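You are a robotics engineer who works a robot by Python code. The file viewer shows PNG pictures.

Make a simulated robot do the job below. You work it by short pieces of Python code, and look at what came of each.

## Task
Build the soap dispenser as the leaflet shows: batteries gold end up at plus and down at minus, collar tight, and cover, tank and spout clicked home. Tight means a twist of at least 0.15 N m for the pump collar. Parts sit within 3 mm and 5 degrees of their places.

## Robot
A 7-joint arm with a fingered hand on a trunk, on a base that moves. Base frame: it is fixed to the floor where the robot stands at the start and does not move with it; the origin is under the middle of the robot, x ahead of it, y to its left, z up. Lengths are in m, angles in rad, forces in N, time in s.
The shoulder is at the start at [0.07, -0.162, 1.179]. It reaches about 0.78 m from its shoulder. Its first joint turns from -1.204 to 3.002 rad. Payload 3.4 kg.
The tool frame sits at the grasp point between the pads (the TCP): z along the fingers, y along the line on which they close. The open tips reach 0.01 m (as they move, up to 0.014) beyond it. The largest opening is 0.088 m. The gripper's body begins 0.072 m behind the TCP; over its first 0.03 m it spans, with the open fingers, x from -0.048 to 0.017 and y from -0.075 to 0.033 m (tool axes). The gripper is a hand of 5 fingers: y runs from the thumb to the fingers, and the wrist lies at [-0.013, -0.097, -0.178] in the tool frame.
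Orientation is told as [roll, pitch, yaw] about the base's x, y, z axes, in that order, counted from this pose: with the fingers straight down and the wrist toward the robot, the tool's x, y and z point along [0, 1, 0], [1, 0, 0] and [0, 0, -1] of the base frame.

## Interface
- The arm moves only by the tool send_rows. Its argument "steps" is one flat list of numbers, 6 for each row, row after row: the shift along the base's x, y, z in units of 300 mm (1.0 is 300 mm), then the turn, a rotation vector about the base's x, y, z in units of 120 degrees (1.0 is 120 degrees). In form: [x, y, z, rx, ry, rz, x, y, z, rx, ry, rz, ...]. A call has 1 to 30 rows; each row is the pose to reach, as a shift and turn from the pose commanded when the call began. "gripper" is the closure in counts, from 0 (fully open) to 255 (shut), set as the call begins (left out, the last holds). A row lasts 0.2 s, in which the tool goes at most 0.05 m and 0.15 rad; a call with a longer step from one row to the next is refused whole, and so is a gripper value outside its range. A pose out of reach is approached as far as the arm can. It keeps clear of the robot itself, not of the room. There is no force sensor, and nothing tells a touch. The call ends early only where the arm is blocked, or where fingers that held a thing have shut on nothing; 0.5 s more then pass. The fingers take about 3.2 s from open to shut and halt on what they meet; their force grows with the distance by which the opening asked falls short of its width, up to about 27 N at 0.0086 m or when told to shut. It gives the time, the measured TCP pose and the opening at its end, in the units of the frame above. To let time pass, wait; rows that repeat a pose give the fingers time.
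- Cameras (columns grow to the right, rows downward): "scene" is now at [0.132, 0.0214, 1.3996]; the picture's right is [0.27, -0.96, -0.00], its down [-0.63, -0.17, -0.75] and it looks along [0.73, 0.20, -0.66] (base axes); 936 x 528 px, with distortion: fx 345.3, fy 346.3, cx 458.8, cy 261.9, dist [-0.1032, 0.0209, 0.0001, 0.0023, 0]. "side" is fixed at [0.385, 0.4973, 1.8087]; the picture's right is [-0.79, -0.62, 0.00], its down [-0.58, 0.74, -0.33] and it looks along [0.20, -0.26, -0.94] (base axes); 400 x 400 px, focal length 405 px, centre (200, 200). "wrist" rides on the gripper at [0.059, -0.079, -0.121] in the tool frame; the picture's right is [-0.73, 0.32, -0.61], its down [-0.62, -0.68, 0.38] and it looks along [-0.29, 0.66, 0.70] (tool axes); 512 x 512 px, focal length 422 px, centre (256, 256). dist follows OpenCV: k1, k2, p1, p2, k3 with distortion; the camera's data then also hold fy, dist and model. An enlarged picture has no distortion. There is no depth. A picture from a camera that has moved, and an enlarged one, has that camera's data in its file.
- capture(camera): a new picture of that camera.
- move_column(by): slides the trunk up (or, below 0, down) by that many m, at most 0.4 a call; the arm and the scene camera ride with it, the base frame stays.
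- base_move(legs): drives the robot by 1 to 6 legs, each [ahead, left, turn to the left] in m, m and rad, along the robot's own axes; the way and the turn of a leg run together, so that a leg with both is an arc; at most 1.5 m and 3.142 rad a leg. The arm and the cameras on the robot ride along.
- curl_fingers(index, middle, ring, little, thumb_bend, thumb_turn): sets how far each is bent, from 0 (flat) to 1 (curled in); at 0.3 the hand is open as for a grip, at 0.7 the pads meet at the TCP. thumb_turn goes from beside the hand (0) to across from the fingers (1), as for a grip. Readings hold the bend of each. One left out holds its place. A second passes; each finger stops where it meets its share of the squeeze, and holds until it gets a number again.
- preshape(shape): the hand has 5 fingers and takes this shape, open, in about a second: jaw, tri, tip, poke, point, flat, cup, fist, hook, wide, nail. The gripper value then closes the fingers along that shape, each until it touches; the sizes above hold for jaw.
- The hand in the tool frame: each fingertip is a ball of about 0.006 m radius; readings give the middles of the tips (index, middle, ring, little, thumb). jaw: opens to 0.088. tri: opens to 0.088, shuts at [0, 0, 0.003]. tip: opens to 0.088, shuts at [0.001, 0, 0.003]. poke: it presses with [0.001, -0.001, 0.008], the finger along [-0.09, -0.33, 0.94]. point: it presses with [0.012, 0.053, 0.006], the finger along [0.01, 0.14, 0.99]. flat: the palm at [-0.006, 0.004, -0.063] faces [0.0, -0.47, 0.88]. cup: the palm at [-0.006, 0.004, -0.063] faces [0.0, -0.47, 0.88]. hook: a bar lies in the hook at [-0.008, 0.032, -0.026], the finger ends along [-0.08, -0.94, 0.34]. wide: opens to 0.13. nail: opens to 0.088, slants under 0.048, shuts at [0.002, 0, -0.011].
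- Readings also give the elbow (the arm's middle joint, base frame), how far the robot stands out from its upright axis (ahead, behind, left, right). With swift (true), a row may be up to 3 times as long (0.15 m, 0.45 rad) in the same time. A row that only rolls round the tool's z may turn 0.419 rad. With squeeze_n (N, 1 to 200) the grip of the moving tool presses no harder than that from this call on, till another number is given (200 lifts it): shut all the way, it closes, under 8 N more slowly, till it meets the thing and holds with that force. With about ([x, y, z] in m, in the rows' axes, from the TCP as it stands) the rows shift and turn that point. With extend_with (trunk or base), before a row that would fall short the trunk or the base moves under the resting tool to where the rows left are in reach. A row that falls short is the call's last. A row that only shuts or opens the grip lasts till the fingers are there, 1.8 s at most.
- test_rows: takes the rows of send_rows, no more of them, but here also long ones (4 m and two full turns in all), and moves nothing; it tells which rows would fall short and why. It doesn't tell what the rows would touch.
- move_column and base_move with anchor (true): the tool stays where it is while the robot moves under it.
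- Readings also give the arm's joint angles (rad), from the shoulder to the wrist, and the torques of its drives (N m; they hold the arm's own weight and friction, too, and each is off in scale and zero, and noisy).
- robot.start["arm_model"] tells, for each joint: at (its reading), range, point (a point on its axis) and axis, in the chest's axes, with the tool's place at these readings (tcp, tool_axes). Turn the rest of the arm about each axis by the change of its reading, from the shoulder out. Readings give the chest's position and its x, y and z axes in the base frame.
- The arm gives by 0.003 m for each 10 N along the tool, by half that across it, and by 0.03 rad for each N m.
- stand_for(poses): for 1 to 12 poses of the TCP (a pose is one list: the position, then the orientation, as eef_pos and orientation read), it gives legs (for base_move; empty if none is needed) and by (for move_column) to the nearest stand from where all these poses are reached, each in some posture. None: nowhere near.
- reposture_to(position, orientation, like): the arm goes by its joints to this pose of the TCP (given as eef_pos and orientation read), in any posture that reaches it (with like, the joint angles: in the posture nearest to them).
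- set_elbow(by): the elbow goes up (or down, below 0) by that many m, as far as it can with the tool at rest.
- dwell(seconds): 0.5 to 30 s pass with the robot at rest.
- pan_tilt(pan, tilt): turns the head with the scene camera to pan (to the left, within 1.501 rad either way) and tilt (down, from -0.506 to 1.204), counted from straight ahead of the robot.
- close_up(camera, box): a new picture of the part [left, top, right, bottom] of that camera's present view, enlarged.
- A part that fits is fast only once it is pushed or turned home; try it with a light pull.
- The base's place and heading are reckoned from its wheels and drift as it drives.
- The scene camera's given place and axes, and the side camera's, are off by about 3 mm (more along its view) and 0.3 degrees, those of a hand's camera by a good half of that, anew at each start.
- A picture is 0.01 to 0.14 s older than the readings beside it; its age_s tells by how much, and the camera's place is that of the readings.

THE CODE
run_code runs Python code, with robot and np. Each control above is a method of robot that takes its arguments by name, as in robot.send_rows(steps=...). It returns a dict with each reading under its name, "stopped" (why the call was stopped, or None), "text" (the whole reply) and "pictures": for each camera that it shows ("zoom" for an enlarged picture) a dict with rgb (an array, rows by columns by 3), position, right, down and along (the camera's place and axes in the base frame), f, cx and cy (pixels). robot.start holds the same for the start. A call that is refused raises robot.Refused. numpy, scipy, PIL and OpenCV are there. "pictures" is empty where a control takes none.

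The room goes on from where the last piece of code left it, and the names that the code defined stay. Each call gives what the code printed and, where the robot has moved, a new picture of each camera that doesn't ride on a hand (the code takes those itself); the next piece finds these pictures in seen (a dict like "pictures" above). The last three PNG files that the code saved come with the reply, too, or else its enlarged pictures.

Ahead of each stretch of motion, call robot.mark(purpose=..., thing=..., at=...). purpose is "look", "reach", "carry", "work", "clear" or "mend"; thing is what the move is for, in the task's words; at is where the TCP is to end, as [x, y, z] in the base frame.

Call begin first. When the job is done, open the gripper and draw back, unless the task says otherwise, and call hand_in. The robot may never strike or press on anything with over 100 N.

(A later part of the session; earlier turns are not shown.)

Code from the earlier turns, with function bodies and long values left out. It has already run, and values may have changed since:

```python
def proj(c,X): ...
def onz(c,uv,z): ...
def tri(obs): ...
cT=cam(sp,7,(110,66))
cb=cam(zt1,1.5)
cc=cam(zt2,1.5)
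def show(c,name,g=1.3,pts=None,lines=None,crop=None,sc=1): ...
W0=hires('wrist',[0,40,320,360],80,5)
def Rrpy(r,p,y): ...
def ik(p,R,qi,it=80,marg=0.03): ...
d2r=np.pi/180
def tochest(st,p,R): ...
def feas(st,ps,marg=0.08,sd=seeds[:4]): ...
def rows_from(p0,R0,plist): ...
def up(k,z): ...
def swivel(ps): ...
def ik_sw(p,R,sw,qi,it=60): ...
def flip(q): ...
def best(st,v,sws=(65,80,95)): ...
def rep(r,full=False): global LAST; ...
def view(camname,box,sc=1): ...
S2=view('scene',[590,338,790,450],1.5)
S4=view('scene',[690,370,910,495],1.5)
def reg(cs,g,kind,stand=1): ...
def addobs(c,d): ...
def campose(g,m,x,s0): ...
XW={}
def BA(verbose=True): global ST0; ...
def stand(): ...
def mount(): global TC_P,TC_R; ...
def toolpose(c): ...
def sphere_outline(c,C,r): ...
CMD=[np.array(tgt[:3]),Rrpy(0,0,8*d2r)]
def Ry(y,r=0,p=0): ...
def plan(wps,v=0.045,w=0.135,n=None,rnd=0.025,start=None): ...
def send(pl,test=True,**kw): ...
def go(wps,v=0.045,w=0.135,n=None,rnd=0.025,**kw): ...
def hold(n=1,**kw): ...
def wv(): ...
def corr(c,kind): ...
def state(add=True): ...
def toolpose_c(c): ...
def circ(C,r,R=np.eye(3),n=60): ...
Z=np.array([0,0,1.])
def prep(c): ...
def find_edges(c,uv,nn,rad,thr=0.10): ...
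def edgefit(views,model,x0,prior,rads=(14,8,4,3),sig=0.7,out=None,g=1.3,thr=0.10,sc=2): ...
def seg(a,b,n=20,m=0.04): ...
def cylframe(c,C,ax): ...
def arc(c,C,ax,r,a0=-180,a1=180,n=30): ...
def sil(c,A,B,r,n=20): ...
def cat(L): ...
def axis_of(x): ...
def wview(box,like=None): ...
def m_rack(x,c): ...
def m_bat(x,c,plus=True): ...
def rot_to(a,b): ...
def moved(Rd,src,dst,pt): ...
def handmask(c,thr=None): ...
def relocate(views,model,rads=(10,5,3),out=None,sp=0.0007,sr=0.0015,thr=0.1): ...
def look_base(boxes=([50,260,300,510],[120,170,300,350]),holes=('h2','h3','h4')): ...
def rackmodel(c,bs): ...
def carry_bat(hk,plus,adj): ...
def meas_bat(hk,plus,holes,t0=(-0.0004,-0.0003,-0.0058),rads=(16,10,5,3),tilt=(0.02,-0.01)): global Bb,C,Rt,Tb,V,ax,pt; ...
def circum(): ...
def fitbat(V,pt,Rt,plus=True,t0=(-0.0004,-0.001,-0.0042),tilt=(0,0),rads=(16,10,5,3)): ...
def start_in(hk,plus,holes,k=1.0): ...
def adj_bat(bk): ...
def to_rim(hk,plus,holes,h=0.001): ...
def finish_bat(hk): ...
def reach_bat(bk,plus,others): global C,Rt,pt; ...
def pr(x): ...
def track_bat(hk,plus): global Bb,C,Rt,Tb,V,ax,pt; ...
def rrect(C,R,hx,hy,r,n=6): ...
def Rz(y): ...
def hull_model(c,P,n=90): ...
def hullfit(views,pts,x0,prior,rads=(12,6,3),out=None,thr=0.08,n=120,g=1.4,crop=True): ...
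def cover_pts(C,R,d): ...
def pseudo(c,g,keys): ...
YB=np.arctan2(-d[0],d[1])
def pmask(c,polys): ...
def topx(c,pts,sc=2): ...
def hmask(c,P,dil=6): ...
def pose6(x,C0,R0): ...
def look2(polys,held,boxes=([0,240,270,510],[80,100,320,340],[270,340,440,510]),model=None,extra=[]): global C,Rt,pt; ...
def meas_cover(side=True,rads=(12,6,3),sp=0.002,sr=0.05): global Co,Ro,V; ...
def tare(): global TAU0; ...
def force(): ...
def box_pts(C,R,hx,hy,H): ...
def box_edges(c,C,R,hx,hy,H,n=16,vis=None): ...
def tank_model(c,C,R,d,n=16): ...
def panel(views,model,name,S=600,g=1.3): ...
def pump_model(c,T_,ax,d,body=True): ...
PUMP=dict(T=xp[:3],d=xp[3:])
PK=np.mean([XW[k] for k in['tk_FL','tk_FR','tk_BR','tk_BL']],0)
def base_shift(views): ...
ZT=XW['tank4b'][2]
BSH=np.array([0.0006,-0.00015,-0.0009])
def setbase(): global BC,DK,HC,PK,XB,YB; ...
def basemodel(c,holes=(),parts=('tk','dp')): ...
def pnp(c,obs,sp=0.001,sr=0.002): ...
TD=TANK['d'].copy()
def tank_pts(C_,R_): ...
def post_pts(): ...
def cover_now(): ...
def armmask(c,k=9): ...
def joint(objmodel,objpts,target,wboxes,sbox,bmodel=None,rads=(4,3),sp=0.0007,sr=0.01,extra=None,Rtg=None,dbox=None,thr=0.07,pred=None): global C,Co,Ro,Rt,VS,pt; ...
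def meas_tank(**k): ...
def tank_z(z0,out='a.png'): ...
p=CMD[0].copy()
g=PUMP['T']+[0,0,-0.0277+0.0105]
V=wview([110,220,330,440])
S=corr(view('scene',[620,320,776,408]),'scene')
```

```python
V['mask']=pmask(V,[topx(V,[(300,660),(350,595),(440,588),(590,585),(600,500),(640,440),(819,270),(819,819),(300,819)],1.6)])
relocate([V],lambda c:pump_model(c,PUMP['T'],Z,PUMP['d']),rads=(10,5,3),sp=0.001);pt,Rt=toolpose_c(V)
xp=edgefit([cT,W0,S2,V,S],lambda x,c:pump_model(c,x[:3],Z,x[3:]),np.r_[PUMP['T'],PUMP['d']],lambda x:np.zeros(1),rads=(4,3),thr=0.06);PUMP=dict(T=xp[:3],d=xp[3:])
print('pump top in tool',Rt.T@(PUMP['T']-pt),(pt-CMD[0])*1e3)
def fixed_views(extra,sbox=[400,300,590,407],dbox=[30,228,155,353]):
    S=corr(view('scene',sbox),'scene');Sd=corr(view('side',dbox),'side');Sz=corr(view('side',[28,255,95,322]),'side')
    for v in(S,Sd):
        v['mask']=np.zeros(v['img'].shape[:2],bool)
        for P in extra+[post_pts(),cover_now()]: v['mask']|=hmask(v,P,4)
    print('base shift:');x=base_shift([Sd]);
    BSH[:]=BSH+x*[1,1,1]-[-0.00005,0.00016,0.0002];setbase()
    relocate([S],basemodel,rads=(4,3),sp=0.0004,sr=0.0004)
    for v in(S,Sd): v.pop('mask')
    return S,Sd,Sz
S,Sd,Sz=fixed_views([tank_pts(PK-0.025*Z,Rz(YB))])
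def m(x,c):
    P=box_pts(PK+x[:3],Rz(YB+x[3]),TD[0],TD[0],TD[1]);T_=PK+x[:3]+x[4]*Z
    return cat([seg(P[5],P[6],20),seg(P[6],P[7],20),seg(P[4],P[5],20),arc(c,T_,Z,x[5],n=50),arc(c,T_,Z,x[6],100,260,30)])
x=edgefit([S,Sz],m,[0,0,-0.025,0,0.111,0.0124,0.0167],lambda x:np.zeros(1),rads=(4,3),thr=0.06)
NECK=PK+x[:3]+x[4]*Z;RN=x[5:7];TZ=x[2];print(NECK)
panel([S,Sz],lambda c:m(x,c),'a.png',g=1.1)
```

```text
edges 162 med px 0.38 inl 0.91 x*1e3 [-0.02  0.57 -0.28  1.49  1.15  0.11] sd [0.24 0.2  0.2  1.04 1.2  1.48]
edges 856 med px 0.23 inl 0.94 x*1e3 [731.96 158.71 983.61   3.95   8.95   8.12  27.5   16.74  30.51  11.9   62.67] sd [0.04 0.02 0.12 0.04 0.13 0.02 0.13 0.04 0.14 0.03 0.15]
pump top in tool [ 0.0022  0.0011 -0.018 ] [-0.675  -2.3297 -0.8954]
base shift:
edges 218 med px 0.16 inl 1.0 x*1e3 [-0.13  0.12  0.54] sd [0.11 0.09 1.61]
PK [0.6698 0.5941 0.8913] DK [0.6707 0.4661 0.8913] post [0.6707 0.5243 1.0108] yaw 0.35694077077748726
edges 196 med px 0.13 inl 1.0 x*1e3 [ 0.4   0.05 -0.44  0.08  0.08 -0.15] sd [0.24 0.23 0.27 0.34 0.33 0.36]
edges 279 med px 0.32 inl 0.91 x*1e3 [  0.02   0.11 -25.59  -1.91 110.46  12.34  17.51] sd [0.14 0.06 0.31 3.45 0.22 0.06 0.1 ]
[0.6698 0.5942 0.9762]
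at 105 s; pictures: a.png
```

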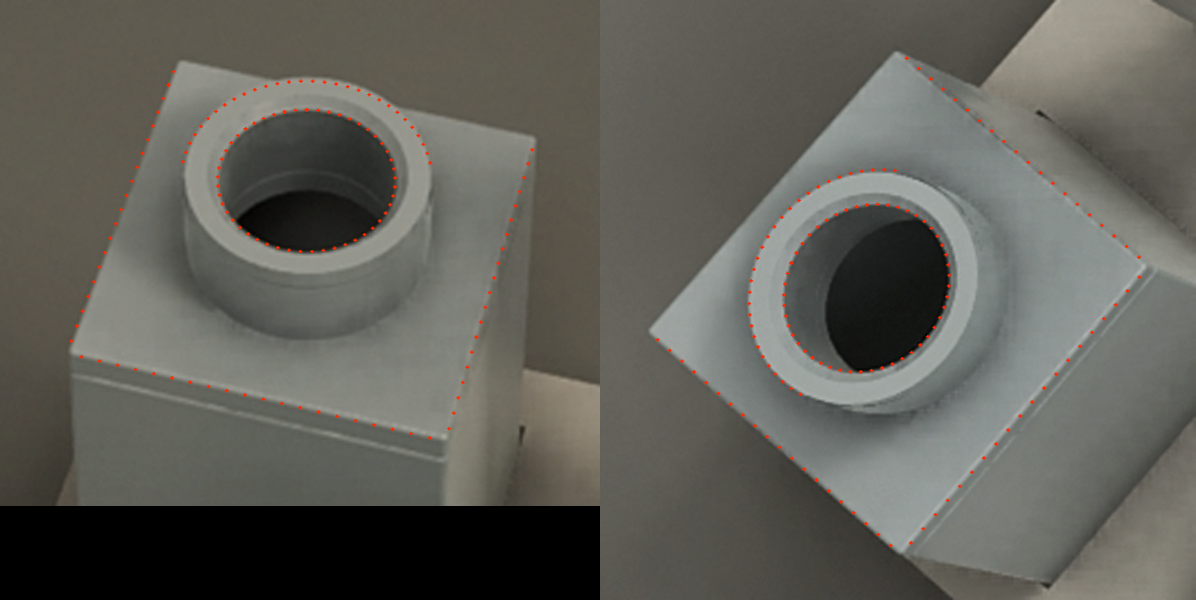

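```python
send([(CMD[0]+Rt@np.array([0.0021,0.0012,-0.0003]),CMD[1])]*7,gripper=255,squeeze_n=12)
state()
robot.mark(purpose='carry',thing='pump into the tank neck',at=[float(NECK[0]),float(NECK[1]),0.99])
p=CMD[0].copy()
wp=[(p+[0,0,0.16],Ry(10)),((NECK[0],NECK[1]-0.07,1.145),Ry(10)),((NECK[0],NECK[1],1.14),Ry(10)),((NECK[0]-0.0005,NECK[1],1.103),Ry(10))]
pl=plan(wp,rnd=0.02);print(len(pl),[np.round(q,3) for q,_ in pl])
print(robot.test_rows(steps=rows_from(*CMD,pl))['text'])
V=wview([110,220,330,440]);show(V,'b.png',1.3,sc=1.6,pts=pump_model(V,PUMP['T'],Z,PUMP['d'])[0])
```

```text
t 106.8 pos [0.7321, 0.1592, 0.9655] rpy(deg) [-0.06 -0.17  9.97] w 0.0146 stop None
   q [1.649, 1.009, -2.107, 1.484, 1.314, -0.503, 0.524] tau [8.27, 0.03, 4.23, -0.92, 0.06, 0.21, -0.02] chest [0.1578, 0.4645, 1.2593]
{"joints allow a turn about the tool's z of": [2.094, 0.0]}
tool [0.7329 0.1586 0.9675] err mm [ 0.12 -2.41  0.67] rot err mrad [-0.8 -3.1 -0.5]
tips [[0.0074, 0.0126, 0.0034], [-0.0068, 0.0148, 0.0025], [-0.0209, -0.0063, -0.0528], [-0.0305, -0.0063, -0.0569], [-0.0007, -0.0142, 0.0027]] [0.64, 0.62, 0.99, 1.0, 0.63, 1.0]
16 [array([0.733, 0.161, 0.981]), array([0.733, 0.161, 1.014]), array([0.733, 0.161, 1.059]), array([0.733, 0.161, 1.104]), array([0.727, 0.192, 1.128]), array([0.72 , 0.236, 1.131]), array([0.712, 0.28 , 1.133]), array([0.704, 0.325, 1.135]), array([0.697, 0.369, 1.137]), array([0.689, 0.413, 1.139]), array([0.681, 0.457, 1.142]), array([0.674, 0.502, 1.144]), array([0.67 , 0.546, 1.143]), array([0.67 , 0.586, 1.136]), array([0.669, 0.594, 1.113]), array([0.669, 0.594, 1.103])]
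every row is in reach
fingertips at the last pose, as now bent (base frame): [[0.68, 0.604, 1.099], [0.685, 0.59, 1.1], [0.667, 0.573, 1.155], [0.669, 0.564, 1.16], [0.656, 0.592, 1.101]]
at 107 s; pictures: scene, side, b.png
```

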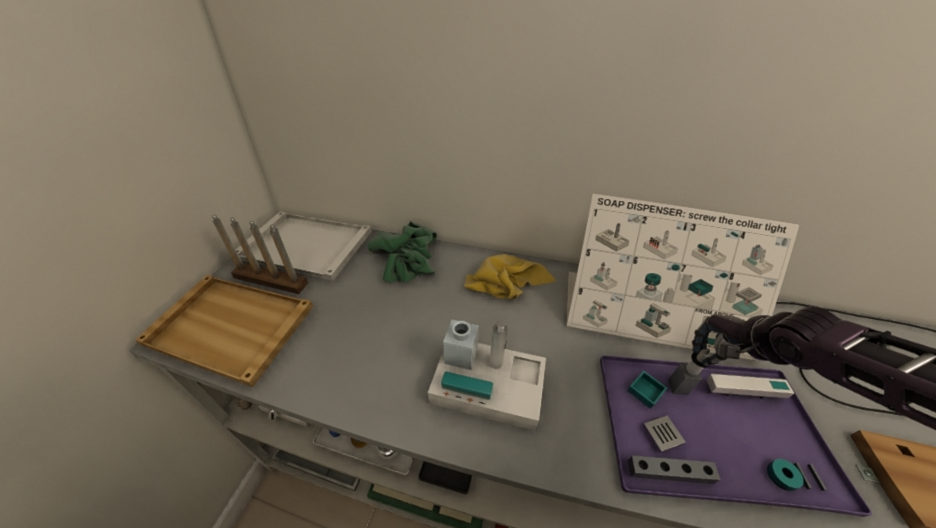

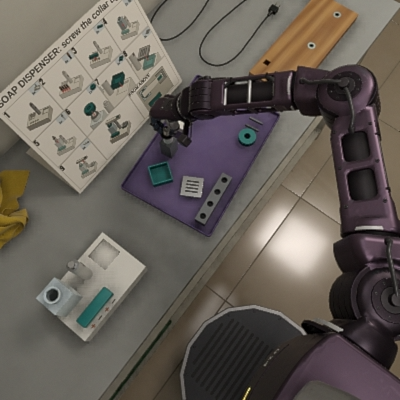

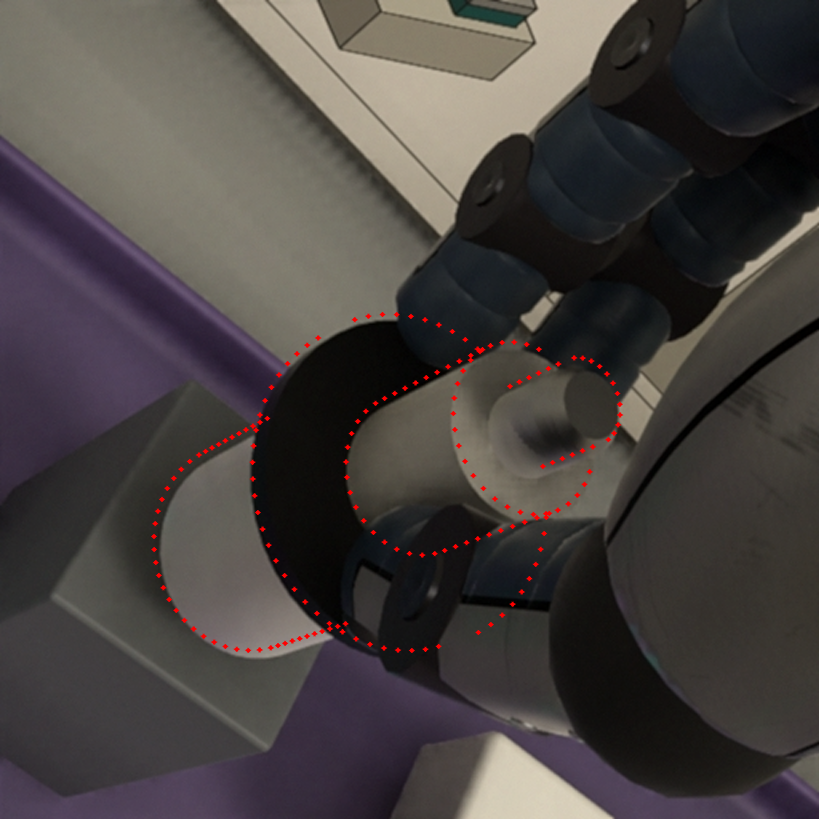

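```python
pre=[(p+[0,-0.0005*min(1,z/0.02),z],Ry(10)) for z in (0.006,0.018,0.035,0.058)]
send(pre+pl[2:]);state()
V=wview([50,225,330,505]);S=corr(view('scene',[390,255,546,343],1.3),'scene')
show(V,'a.png',1.3,sc=2,lines=[circ(NECK,0.0124)]);show(S,'b.png',1.3,lines=[circ(NECK,0.0124)])
```

```text
t 110.9 pos [0.6702, 0.5951, 1.0999] rpy(deg) [0.29 0.06 9.91] w 0.0114 stop None
   q [1.902, 0.047, -1.908, 1.618, 1.22, -1.147, 1.548] tau [11.64, 2.59, 5.03, -1.61, -0.46, 0.07, 0.1] chest [0.1588, 0.4655, 1.2591]
{"joints allow a turn about the tool's z of": [0.873, -1.92]}
tool [0.6713 0.5943 1.1002] err mm [ 2.02  0.1  -2.82] rot err mrad [4.8 3.6 1.2]
tips [[0.0074, 0.0126, 0.0034], [-0.008, 0.0084, 0.0007], [-0.0209, -0.0035, -0.0545], [-0.0319, -0.004, -0.0592], [-0.0012, -0.0096, 0.0008]] [0.64, 0.7, 1.0, 1.0, 0.64, 1.0]
at 111 s; pictures: scene, side, a.png, b.png
```

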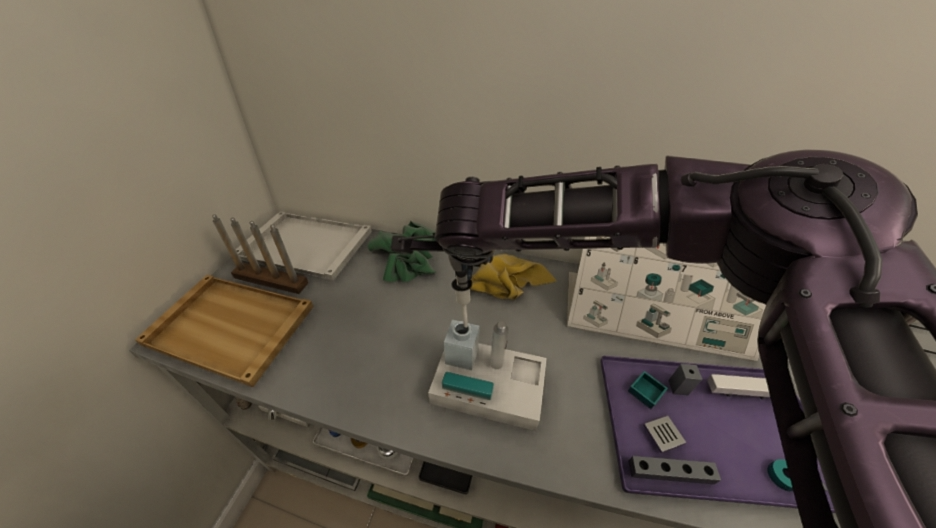

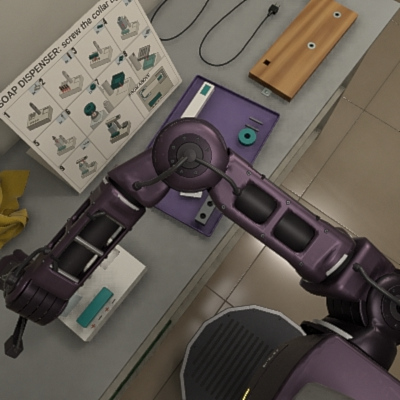

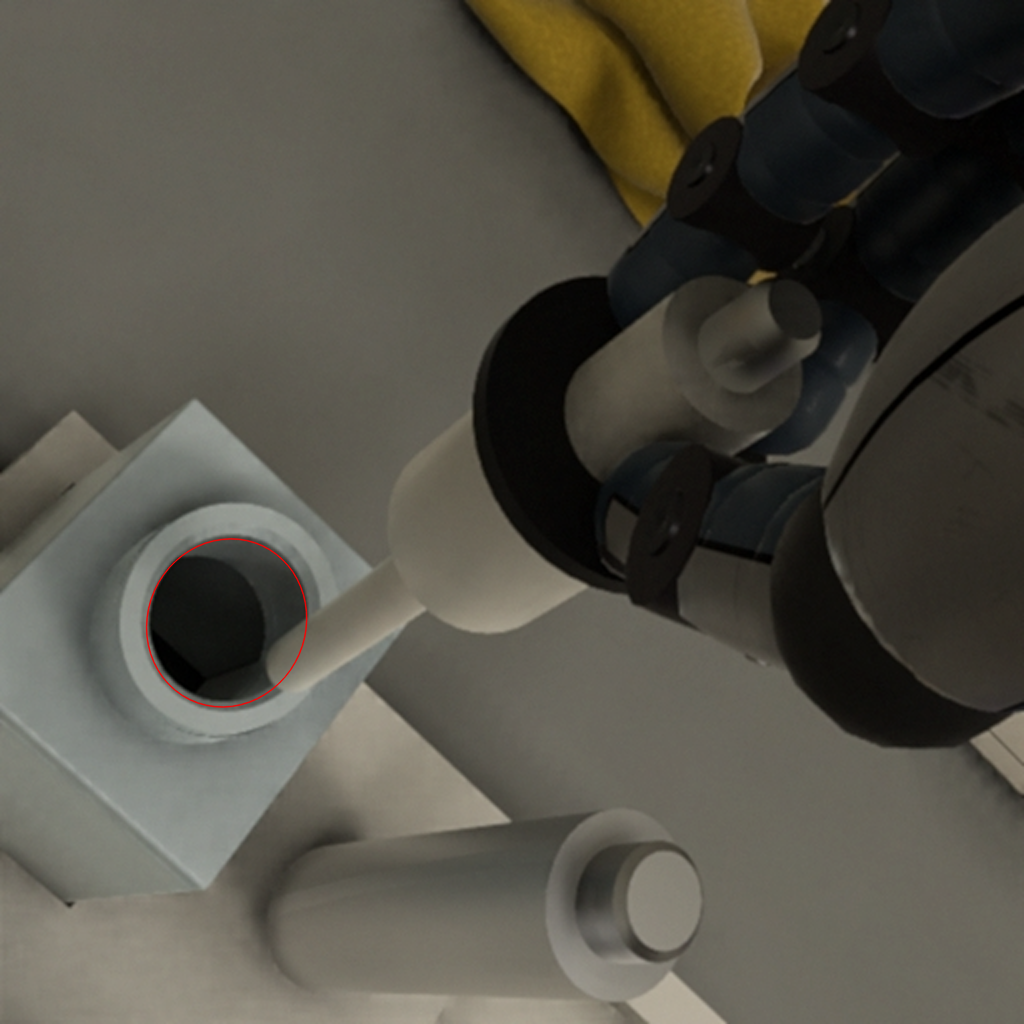

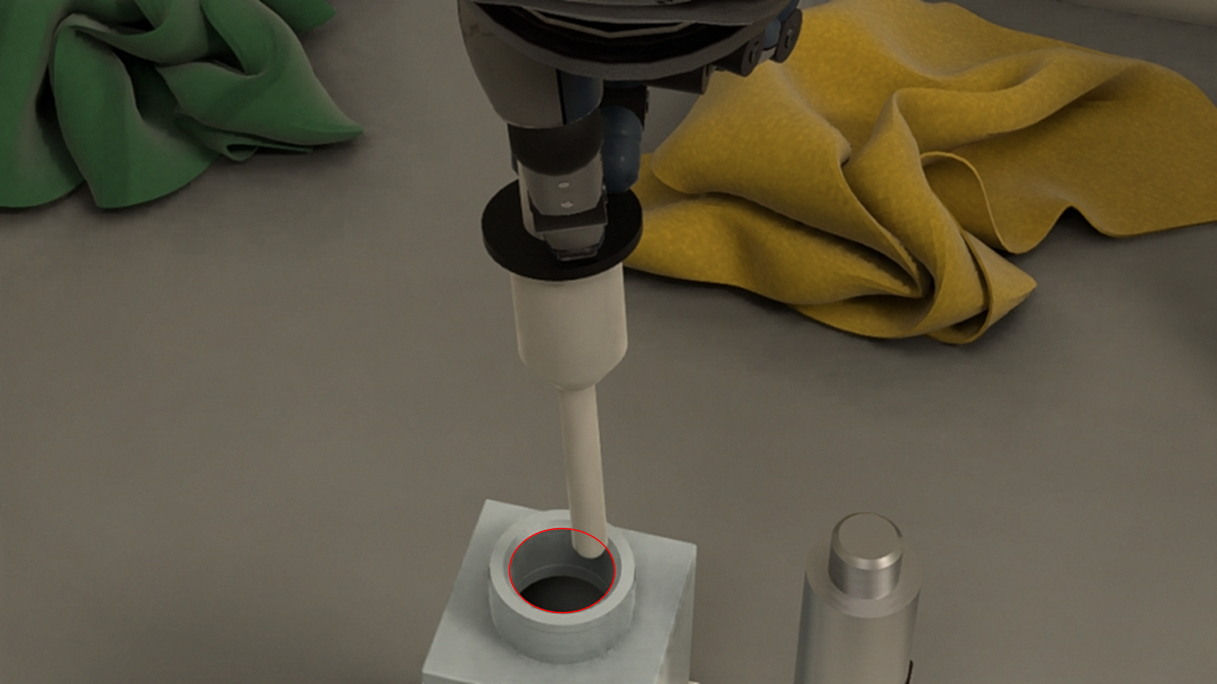

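```python
TP=box_pts(PK+TZ*Z,Rz(YB),TD[0],TD[0],TD[1])
pnp(V,[(XB['base_BL'],(75/2,409/2)),(TP[4],(195/2,397/2)),(TP[6],(203/2,891/2)),(XB['tk_FR'],(71/2,908/2)),(XB['post'],(665/2,900/2))]);pt,Rt=toolpose_c(V)
tip,e=tri([(V,(292/2,664/2)),(S,(591,545))]);fl,e2=tri([(V,(600/2,428/2)),(S,(562,222))]);print(tip,e,fl,e2)
ax=(fl-tip)/np.linalg.norm(fl-tip);T_=fl+ax*0.0275
thumb=topx(V,[(592,500),(620,455),(690,435),(820,460),(840,400),(1024,190),(1024,800),(850,750),(625,605)])
V['mask']=pmask(V,[thumb]);S['mask']=np.zeros(S['img'].shape[:2],bool);S['mask'][:265,515:612]=True;S['mask'][:195,:]=True
def pump_full(c,T_,ax,tube=True):
    E=[pump_model(c,T_,ax,PUMP['d'])]
    if tube: E.append(sil(c,T_-0.088*ax,T_-0.12*ax,0.004,14))
    return cat(E)
x=edgefit([V,S],lambda x,c:pump_full(c,x[:3],axis_of(x[3:])),np.r_[T_,ax[:2]/ax[2]],lambda x:np.zeros(1),rads=(10,5,3),thr=0.06)
Tp=x[:3];ax=axis_of(x[3:]);LP=np.linalg.norm(Tp-tip);print('len',LP,'tilt',x[3:]/d2r,'top in tool',Rt.T@(Tp-pt),'tip-neck',Tp-LP*ax-NECK)
panel([V,S],lambda c:pump_full(c,Tp,ax),'a.png')
```

```text
pnp [-0.26 -0.33 -0.05 -0.37  1.97  1.06] res 0.8699650317228702
[0.6644 0.586  0.9946] 0.00010137499090066595 [0.6718 0.5963 1.0867] 0.0015030629479728028
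edges 273 med px 0.38 inl 0.92 x*1e3 [ 673.64  598.16 1117.1    76.07   99.92] sd [0.11 0.05 0.11 1.84 0.78]
len 0.1234908413913024 tilt [4.3586 5.7253] top in tool [ 0.0037  0.0034 -0.0171] tip-neck [-0.0055 -0.0083  0.0184]
at 111 s; pictures: a.png
```

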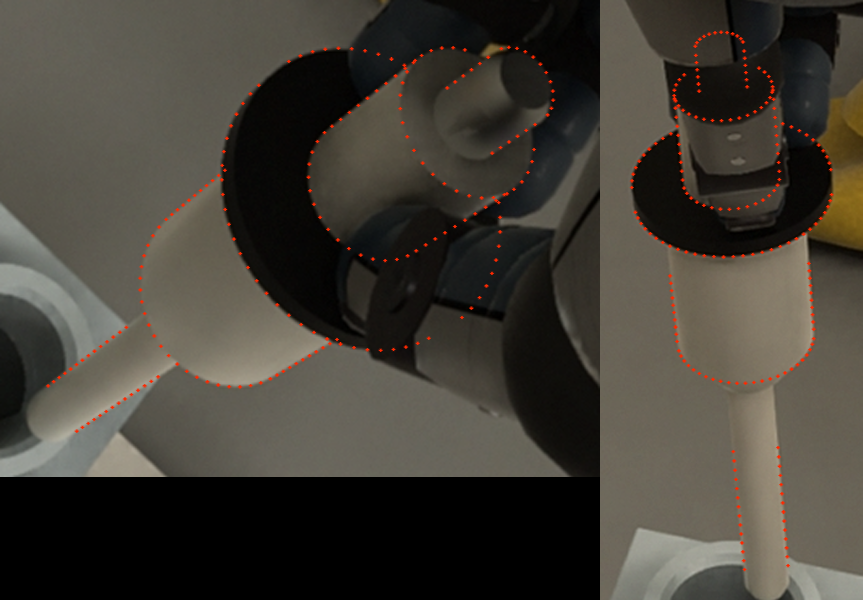

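```python
NT=NECK+0.001*Z
Rd=rot_to(ax,Z)
a=moved(Rd,Tp,NT+[0.0008,0,LP+0.008],pt);b=moved(Rd,Tp,NT+[0.0008,0,0.0627+0.007],pt)
pl=plan([a],n=3);pl+=plan([b],n=4,start=a)
send(pl);state();tare()
def tanktop_model(c):
    P=box_pts(PK+TZ*Z,Rz(YB),TD[0],TD[0],TD[1])
    return cat([seg(P[4],P[5],24),seg(P[5],P[6],24),seg(P[6],P[7],24),seg(P[7],P[4],24),seg(XB['base_FL'],XB['base_BL'],40),seg(XB['base_BL'],XB['base_BL']*0.9+0.1*XB['base_BR'],6),seg(XB['tk_FL'],XB['tk_FR'],16),arc(c,XB['post'],Z,0.0062)])
tl=Rt.T@(Tp-pt);al=Rt.T@ax
V=wview([50,205,350,505]);S=corr(view('scene',[390,270,546,358],1.3),'scene')
pt,Rt=toolpose_c(V);Tp=pt+Rt@tl;ax=Rt@al
panel([V,S],lambda c:cat([pump_full(c,Tp,ax,False),tanktop_model(c)]),'a.png',S=850)
```

```text
t 112.8 pos [0.6697, 0.5921, 1.0316] rpy(deg) [ 4.98 -5.1   9.57] w 0.0113 stop None
   q [1.768, 0.072, -2.016, 1.717, 0.881, -1.068, 1.829] tau [11.89, 1.27, 4.86, -1.13, -0.36, 0.03, 0.09] chest [0.1576, 0.466, 1.2585]
{"joints allow a turn about the tool's z of": [1.222, -1.047]}
tool [0.6698 0.5915 1.0309] err mm [ 2.25 -0.51 -1.4 ] rot err mrad [-0.8 -0.5 -1.9]
tips [[0.0074, 0.0126, 0.0034], [-0.008, 0.0084, 0.0007], [-0.0209, -0.0035, -0.0545], [-0.0319, -0.004, -0.0592], [-0.0012, -0.0096, 0.0008]] [0.64, 0.7, 1.0, 1.0, 0.64, 1.0]
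at 113 s; pictures: scene, side, a.png
```

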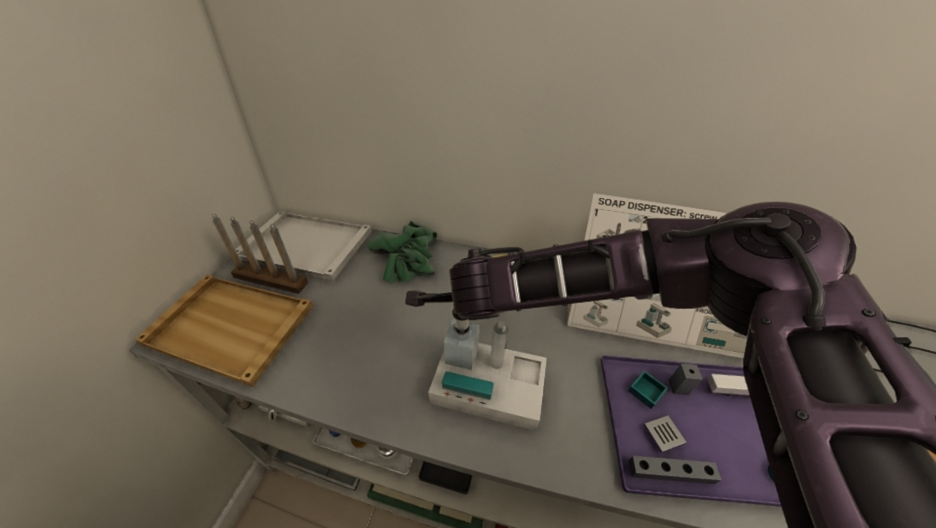

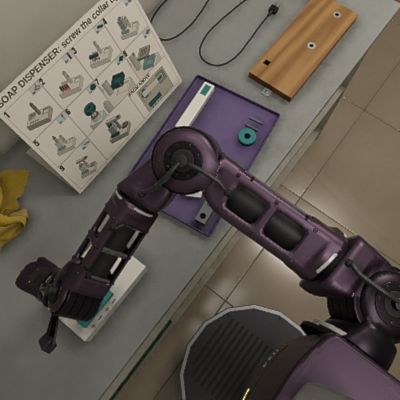

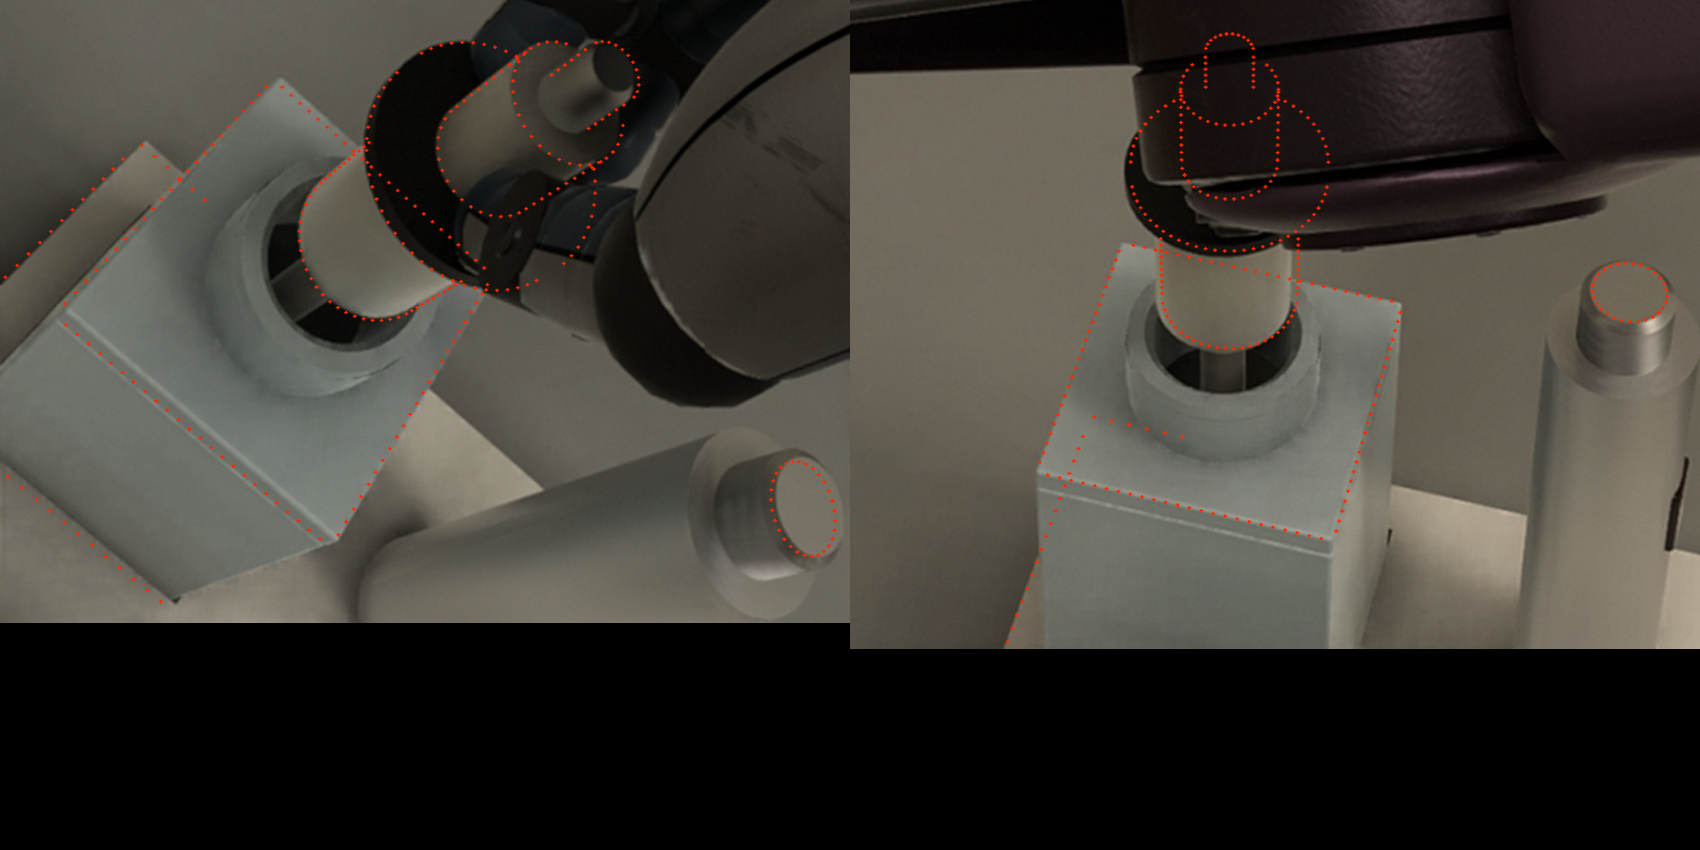

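```python
def unpanel(c,model,pts,S=850):
    uv=proj(c,model(c)[0]);lo=np.maximum(uv.min(0)-25,0).astype(int);hi=np.minimum(uv.max(0)+25,c['img'].shape[1::-1]).astype(int);k=S/max(hi-lo);return np.array(pts,float)/k+lo
U=unpanel(V,lambda c:cat([pump_full(c,Tp,ax,False),tanktop_model(c)]),[(147,141),(281,77),(338,541),(178,604),(805,507),(68,310)])
pnp(V,list(zip([XB['base_BL'],TP[4],TP[6],XB['tk_FR'],XB['post'],TP[5]],U)));pt,Rt=toolpose_c(V);Tp=pt+Rt@tl;ax=Rt@al
V['mask']=pmask(V,[thumb]);S['mask']=np.zeros(S['img'].shape[:2],bool);S['mask'][:int(proj(S,Tp-0.0305*ax-[0.0165,0.004,0])[1])+3]=True
x0=np.r_[Tp,ax[:2]/ax[2]]
x=edgefit([V,S],lambda x,c:pump_full(c,x[:3],axis_of(x[3:]),False),x0,lambda x:(x-x0)/[.0005,.0005,.0005,.004,.004],rads=(5,3),thr=0.06)
Tp=x[:3];ax=axis_of(x[3:]);d=Tp-0.055*ax-NT;print('before',x0,'body-neck',d)
if np.linalg.norm(d[:2])<0.004:
    p=CMD[0]-[d[0],d[1],0];D=Tp[2]-0.0305-NT[2]-0.0012;print(D)
    send([(p-[0,0,D*s],CMD[1]) for s in(0.04,0.15,0.3,0.55,0.8,0.95,1)]);state();force()
    V=wview([50,205,350,505]);show(V,'a.png',1.4,sc=2)
```

```text
pnp [-1.48  0.83  1.01 -1.21  1.91  3.24] res 1.4983055073762443
edges 179 med px 0.38 inl 0.94 x*1e3 [ 670.19  595.09 1048.29   -6.84    7.15] sd [0.17 0.07 0.19 2.05 1.62]
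before [ 0.6696  0.595   1.0494 -0.0039  0.0062] body-neck [0.0008 0.0005 0.0161]
0.03938824028756569
t 114.4 pos [0.6659, 0.5907, 0.995] rpy(deg) [ 4.93 -5.27  9.85] w 0.0116 stop None
   q [1.681, 0.065, -2.047, 1.696, 0.782, -1.063, 1.869] tau [10.8, 1.35, 4.77, -0.4, -0.28, -0.11, 0.03] chest [0.1578, 0.466, 1.2586]
{"joints allow a turn about the tool's z of": [1.222, -1.047]}
tool [0.6667 0.5915 0.9946] err mm [-0.03 -0.01  1.69] rot err mrad [ 1.3 -1.2 -0.3]
tips [[0.0074, 0.0126, 0.0034], [-0.0075, 0.0094, 0.0002], [-0.0209, -0.0035, -0.0545], [-0.0319, -0.004, -0.0592], [-0.0012, -0.0096, 0.0008]] [0.64, 0.7, 1.0, 1.0, 0.64, 1.0]
force by hand N [-2.4 -1.  -0.1] moment [-0.01 -0.26 -0.04]
at 114 s; pictures: scene, side, a.png
```

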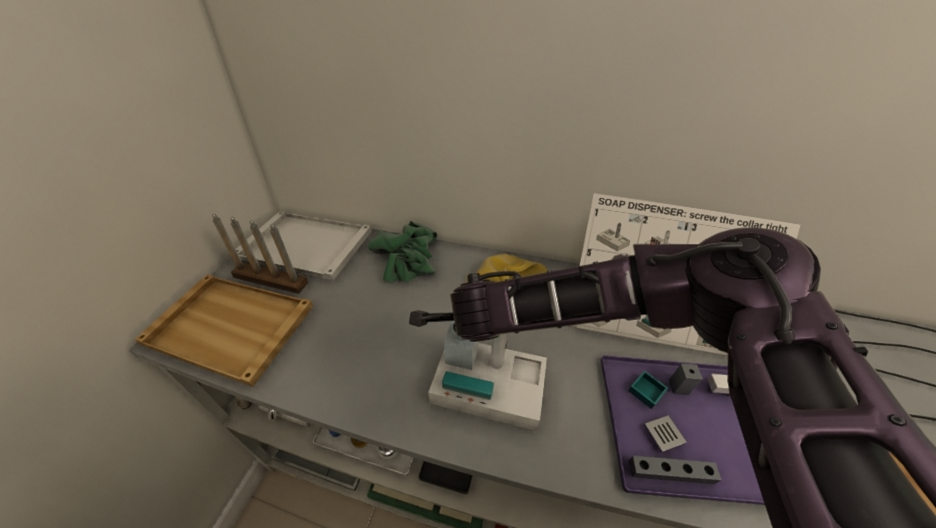

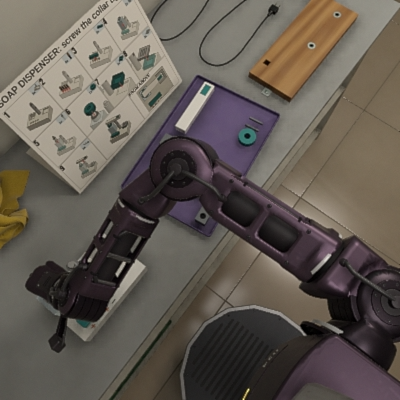

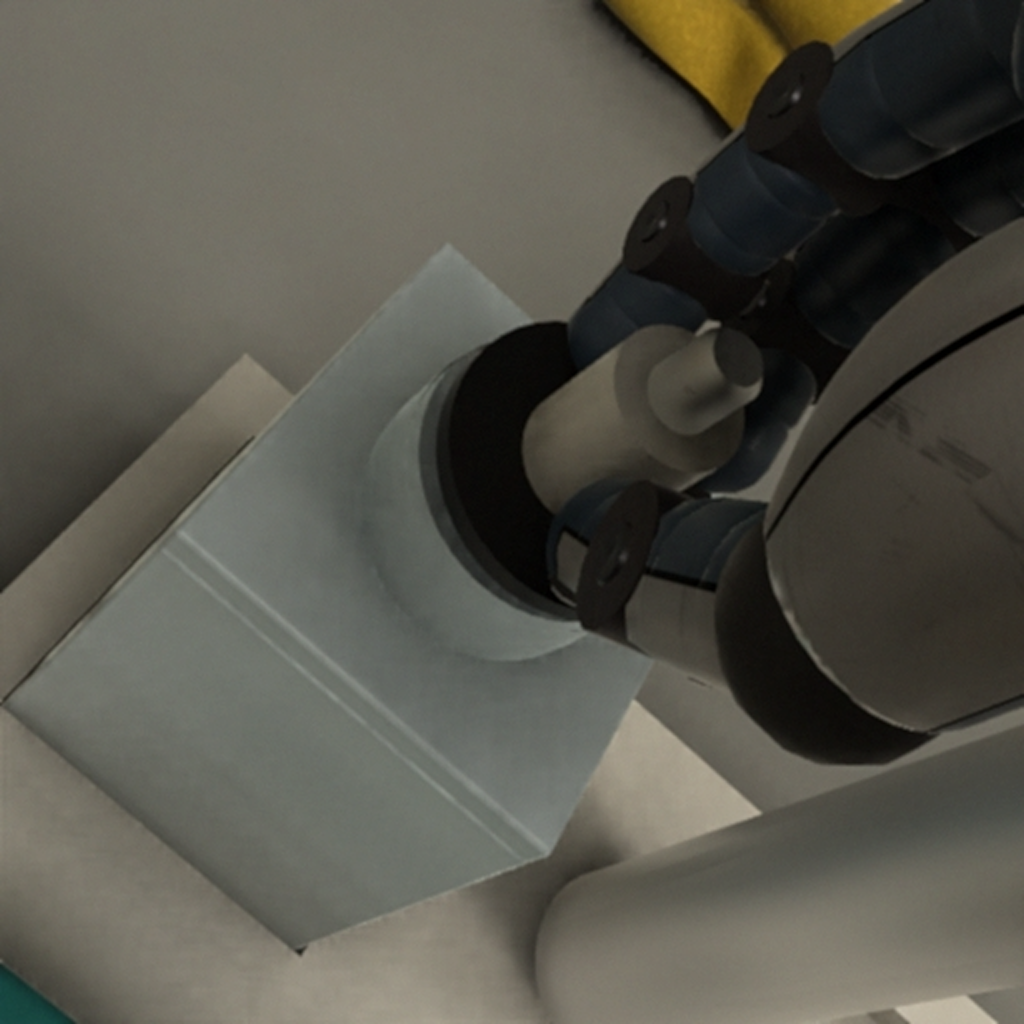

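```python
def collar_model(c,T_,ax,d,far=True):
    r,ri,H,rb=d
    return cat([arc(c,T_,ax,r,n=60),arc(c,T_,ax,ri,n=36),arc(c,T_-H*ax,ax,rb,-75,75,30)])
xk=edgefit([cT,cc,W0,S4],lambda x,c:collar_model(c,x[:3],Z,x[3:]),np.r_[XW['collar'],0.0218,0.0087,0.0165,0.022],lambda x:np.zeros(1),rads=(8,4,3),thr=0.06)
COL=dict(T=xk[:3],d=xk[3:]);print(ZT)
panel([cT,cc,W0],lambda c:collar_model(c,COL['T'],Z,COL['d']),'a.png')
rim=[tri([(cT,(1181,345)),(cc,(1005,735)),(W0,(1185,1541))])[0],tri([(cT,(696,1181)),(cb,(162,662))])[0]];print(rim)
zr=rim[0][2];ri0=onz(cT,(1012,640),zr);ri1=onz(cT,(1122,455),zr);print('rim inner',ri0,ri1)
ra=[tri([(cT,(949,409)),(cc,(719,524)),(W0,(1043,1216))]),tri([(cT,(1040,452)),(cc,(727,636)),(W0,(997,1338))])];print(ra)
def dseg(p,a,b): t=np.clip((p-a)@(b-a)/((b-a)@(b-a)),0,1);return np.linalg.norm(p-a-t*(b-a))
for y in range(-40,70,10):
    R=Ry(y);pts=[(COL['T']+R@np.array(f))[:2] for f in([0.007,0.034,0],[-0.008,0.034,0],[0,-0.035,0])]
    print(y,'rim',np.round([dseg(p,ri0[:2]*3-2*ri1[:2],ri1[:2])*1e3 for p in pts[2:]],1),'rail',np.round([dseg(p,ra[0][0][:2],ra[1][0][:2])*1e3-2 for p in pts],1))
```

```text
edges 504 med px 0.19 inl 0.99 x*1e3 [594.25   5.28 869.58  22.6    8.61  16.86  22.61] sd [0.05 0.04 0.08 0.03 0.04 0.24 0.12]
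0.8532353693597355
[array([ 0.5668, -0.102 ,  0.8616]), array([0.5119, 0.2754, 0.8636])]
rim inner [0.5452 0.0404 0.8616] [ 0.557  -0.0479  0.8616]
[(array([ 0.621 , -0.0254,  0.8603]), np.float64(0.0007655196929946046)), (array([ 0.5828, -0.0312,  0.8593]), np.float64(0.00026448789537398117))]
-40 rim [20.3] rail [12.7  1.5 58.9]
-30 rim [16.2] rail [18.7  4.9 55.2]
-20 rim [12.9] rail [24.7  9.8 51. ]
-10 rim [10.6] rail [30.7 15.7 46.4]
0 rim [9.2] rail [36.4 21.8 41.4]
10 rim [9.] rail [41.8 27.8 36.1]
20 rim [9.7] rail [47.  33.7 30.5]
30 rim [11.6] rail [51.7 39.3 24.7]
40 rim [14.4] rail [56.1 44.6 18.8]
50 rim [18.1] rail [60.1 49.6 12.7]
60 rim [22.6] rail [63.3 54.2  6.6]
at 114 s; pictures: a.png
```

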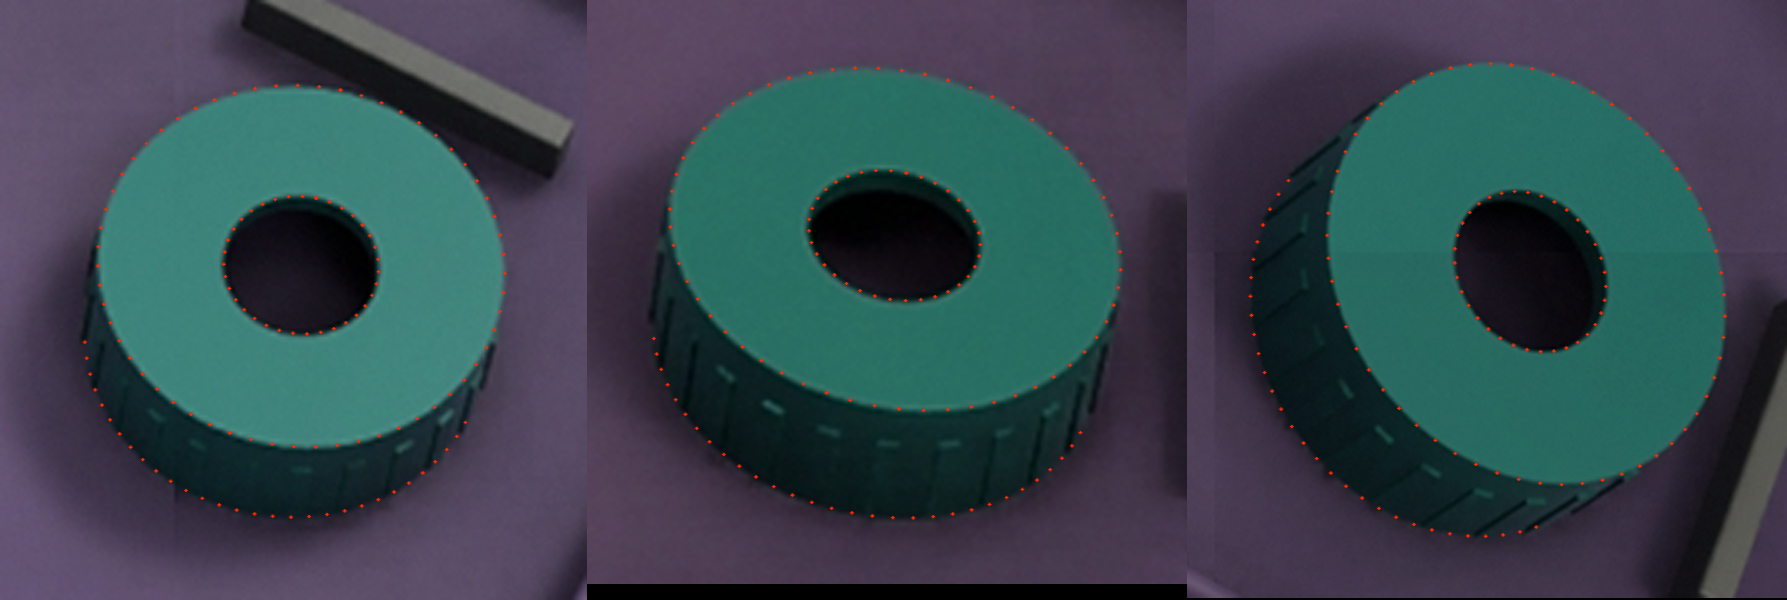

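```python
send([(CMD[0]+[0.0004,0,-0.002],CMD[1])]);force()
robot.mark(purpose='clear',thing='pump',at=[float(NECK[0]),float(NECK[1]),1.05])
hold(3,gripper=150)
g=np.r_[COL['T'][:2],ZT+0.0135]
robot.mark(purpose='reach',thing='collar',at=[float(v) for v in g])
go([(CMD[0]+[0,0,0.068],Ry(10)),((g[0],g[1]+0.002,0.92),Ry(40)),(g+[0.0005,0.0005,0],Ry(40))],rnd=0.015,gripper=85)
state()
V=wview([110,220,330,440]);S=corr(view('scene',[710,420,866,508]),'scene')
panel([V,S],lambda c:collar_model(c,COL['T'],Z,COL['d']),'a.png')
show(V,'b.png',1.3,sc=1.6)
S=corr(view('scene',[395,290,551,378]),'scene');Sz=corr(view('side',[22,258,89,325]),'side')
PT=NT+0.0305*Z
panel([S,Sz],lambda c:cat([pump_model(c,PT,Z,PUMP['d'],False),seg(TP[4],TP[5]),seg(TP[5],TP[6]),seg(TP[6],TP[7])]),'c.png')
```

```text
t 114.9 pos [0.6676, 0.5913, 0.9916] rpy(deg) [ 4.93 -5.16  9.85] w 0.0119 stop None
   q [1.674, 0.061, -2.049, 1.688, 0.778, -1.059, 1.868] tau [11.5, 0.65, 4.87, -0.94, -0.4, -0.08, 0.03] chest [0.1576, 0.4659, 1.2586]
{"joints allow a turn about the tool's z of": [1.222, -1.047]}
force by hand N [-0.7  0.5 -0.3] moment [-0.16 -0.16 -0.09]
t 116.5 pos [0.6675, 0.5915, 0.9914] rpy(deg) [ 4.93 -5.16  9.85] w 0.0364 stop None
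   q [1.672, 0.061, -2.049, 1.686, 0.778, -1.061, 1.868] tau [11.72, 1.17, 4.91, -0.84, -0.45, -0.05, 0.07] chest [0.1576, 0.4659, 1.2586]
{"joints allow a turn about the tool's z of": [1.222, -1.047]}
t 120.8 pos [0.5929, 0.0041, 0.8659] rpy(deg) [ 0.   -0.29 39.99] w 0.0598 stop None
   q [1.115, 1.264, -1.826, 1.049, 2.697, -0.712, -1.6] tau [6.63, 6.54, 3.62, -0.92, 0.26, 0.04, 0.08] chest [0.1572, 0.4629, 1.2583]
{"joints allow a turn about the tool's z of": [0.524, -0.524]}
tool [0.593  0.0047 0.8662] err mm [-1.79 -1.1  -0.53] rot err mrad [ 1.1 -2.   0. ]
tips [[0.0077, 0.0357, 0.0042], [-0.0073, 0.0341, 0.0042], [-0.0213, -0.0066, -0.0464], [-0.0314, -0.008, -0.0524], [0.0, -0.0354, 0.0029]] [0.43, 0.43, 0.95, 0.96, 0.44, 0.99]
at 121 s; pictures: scene, side, a.png, b.png, c.png
```

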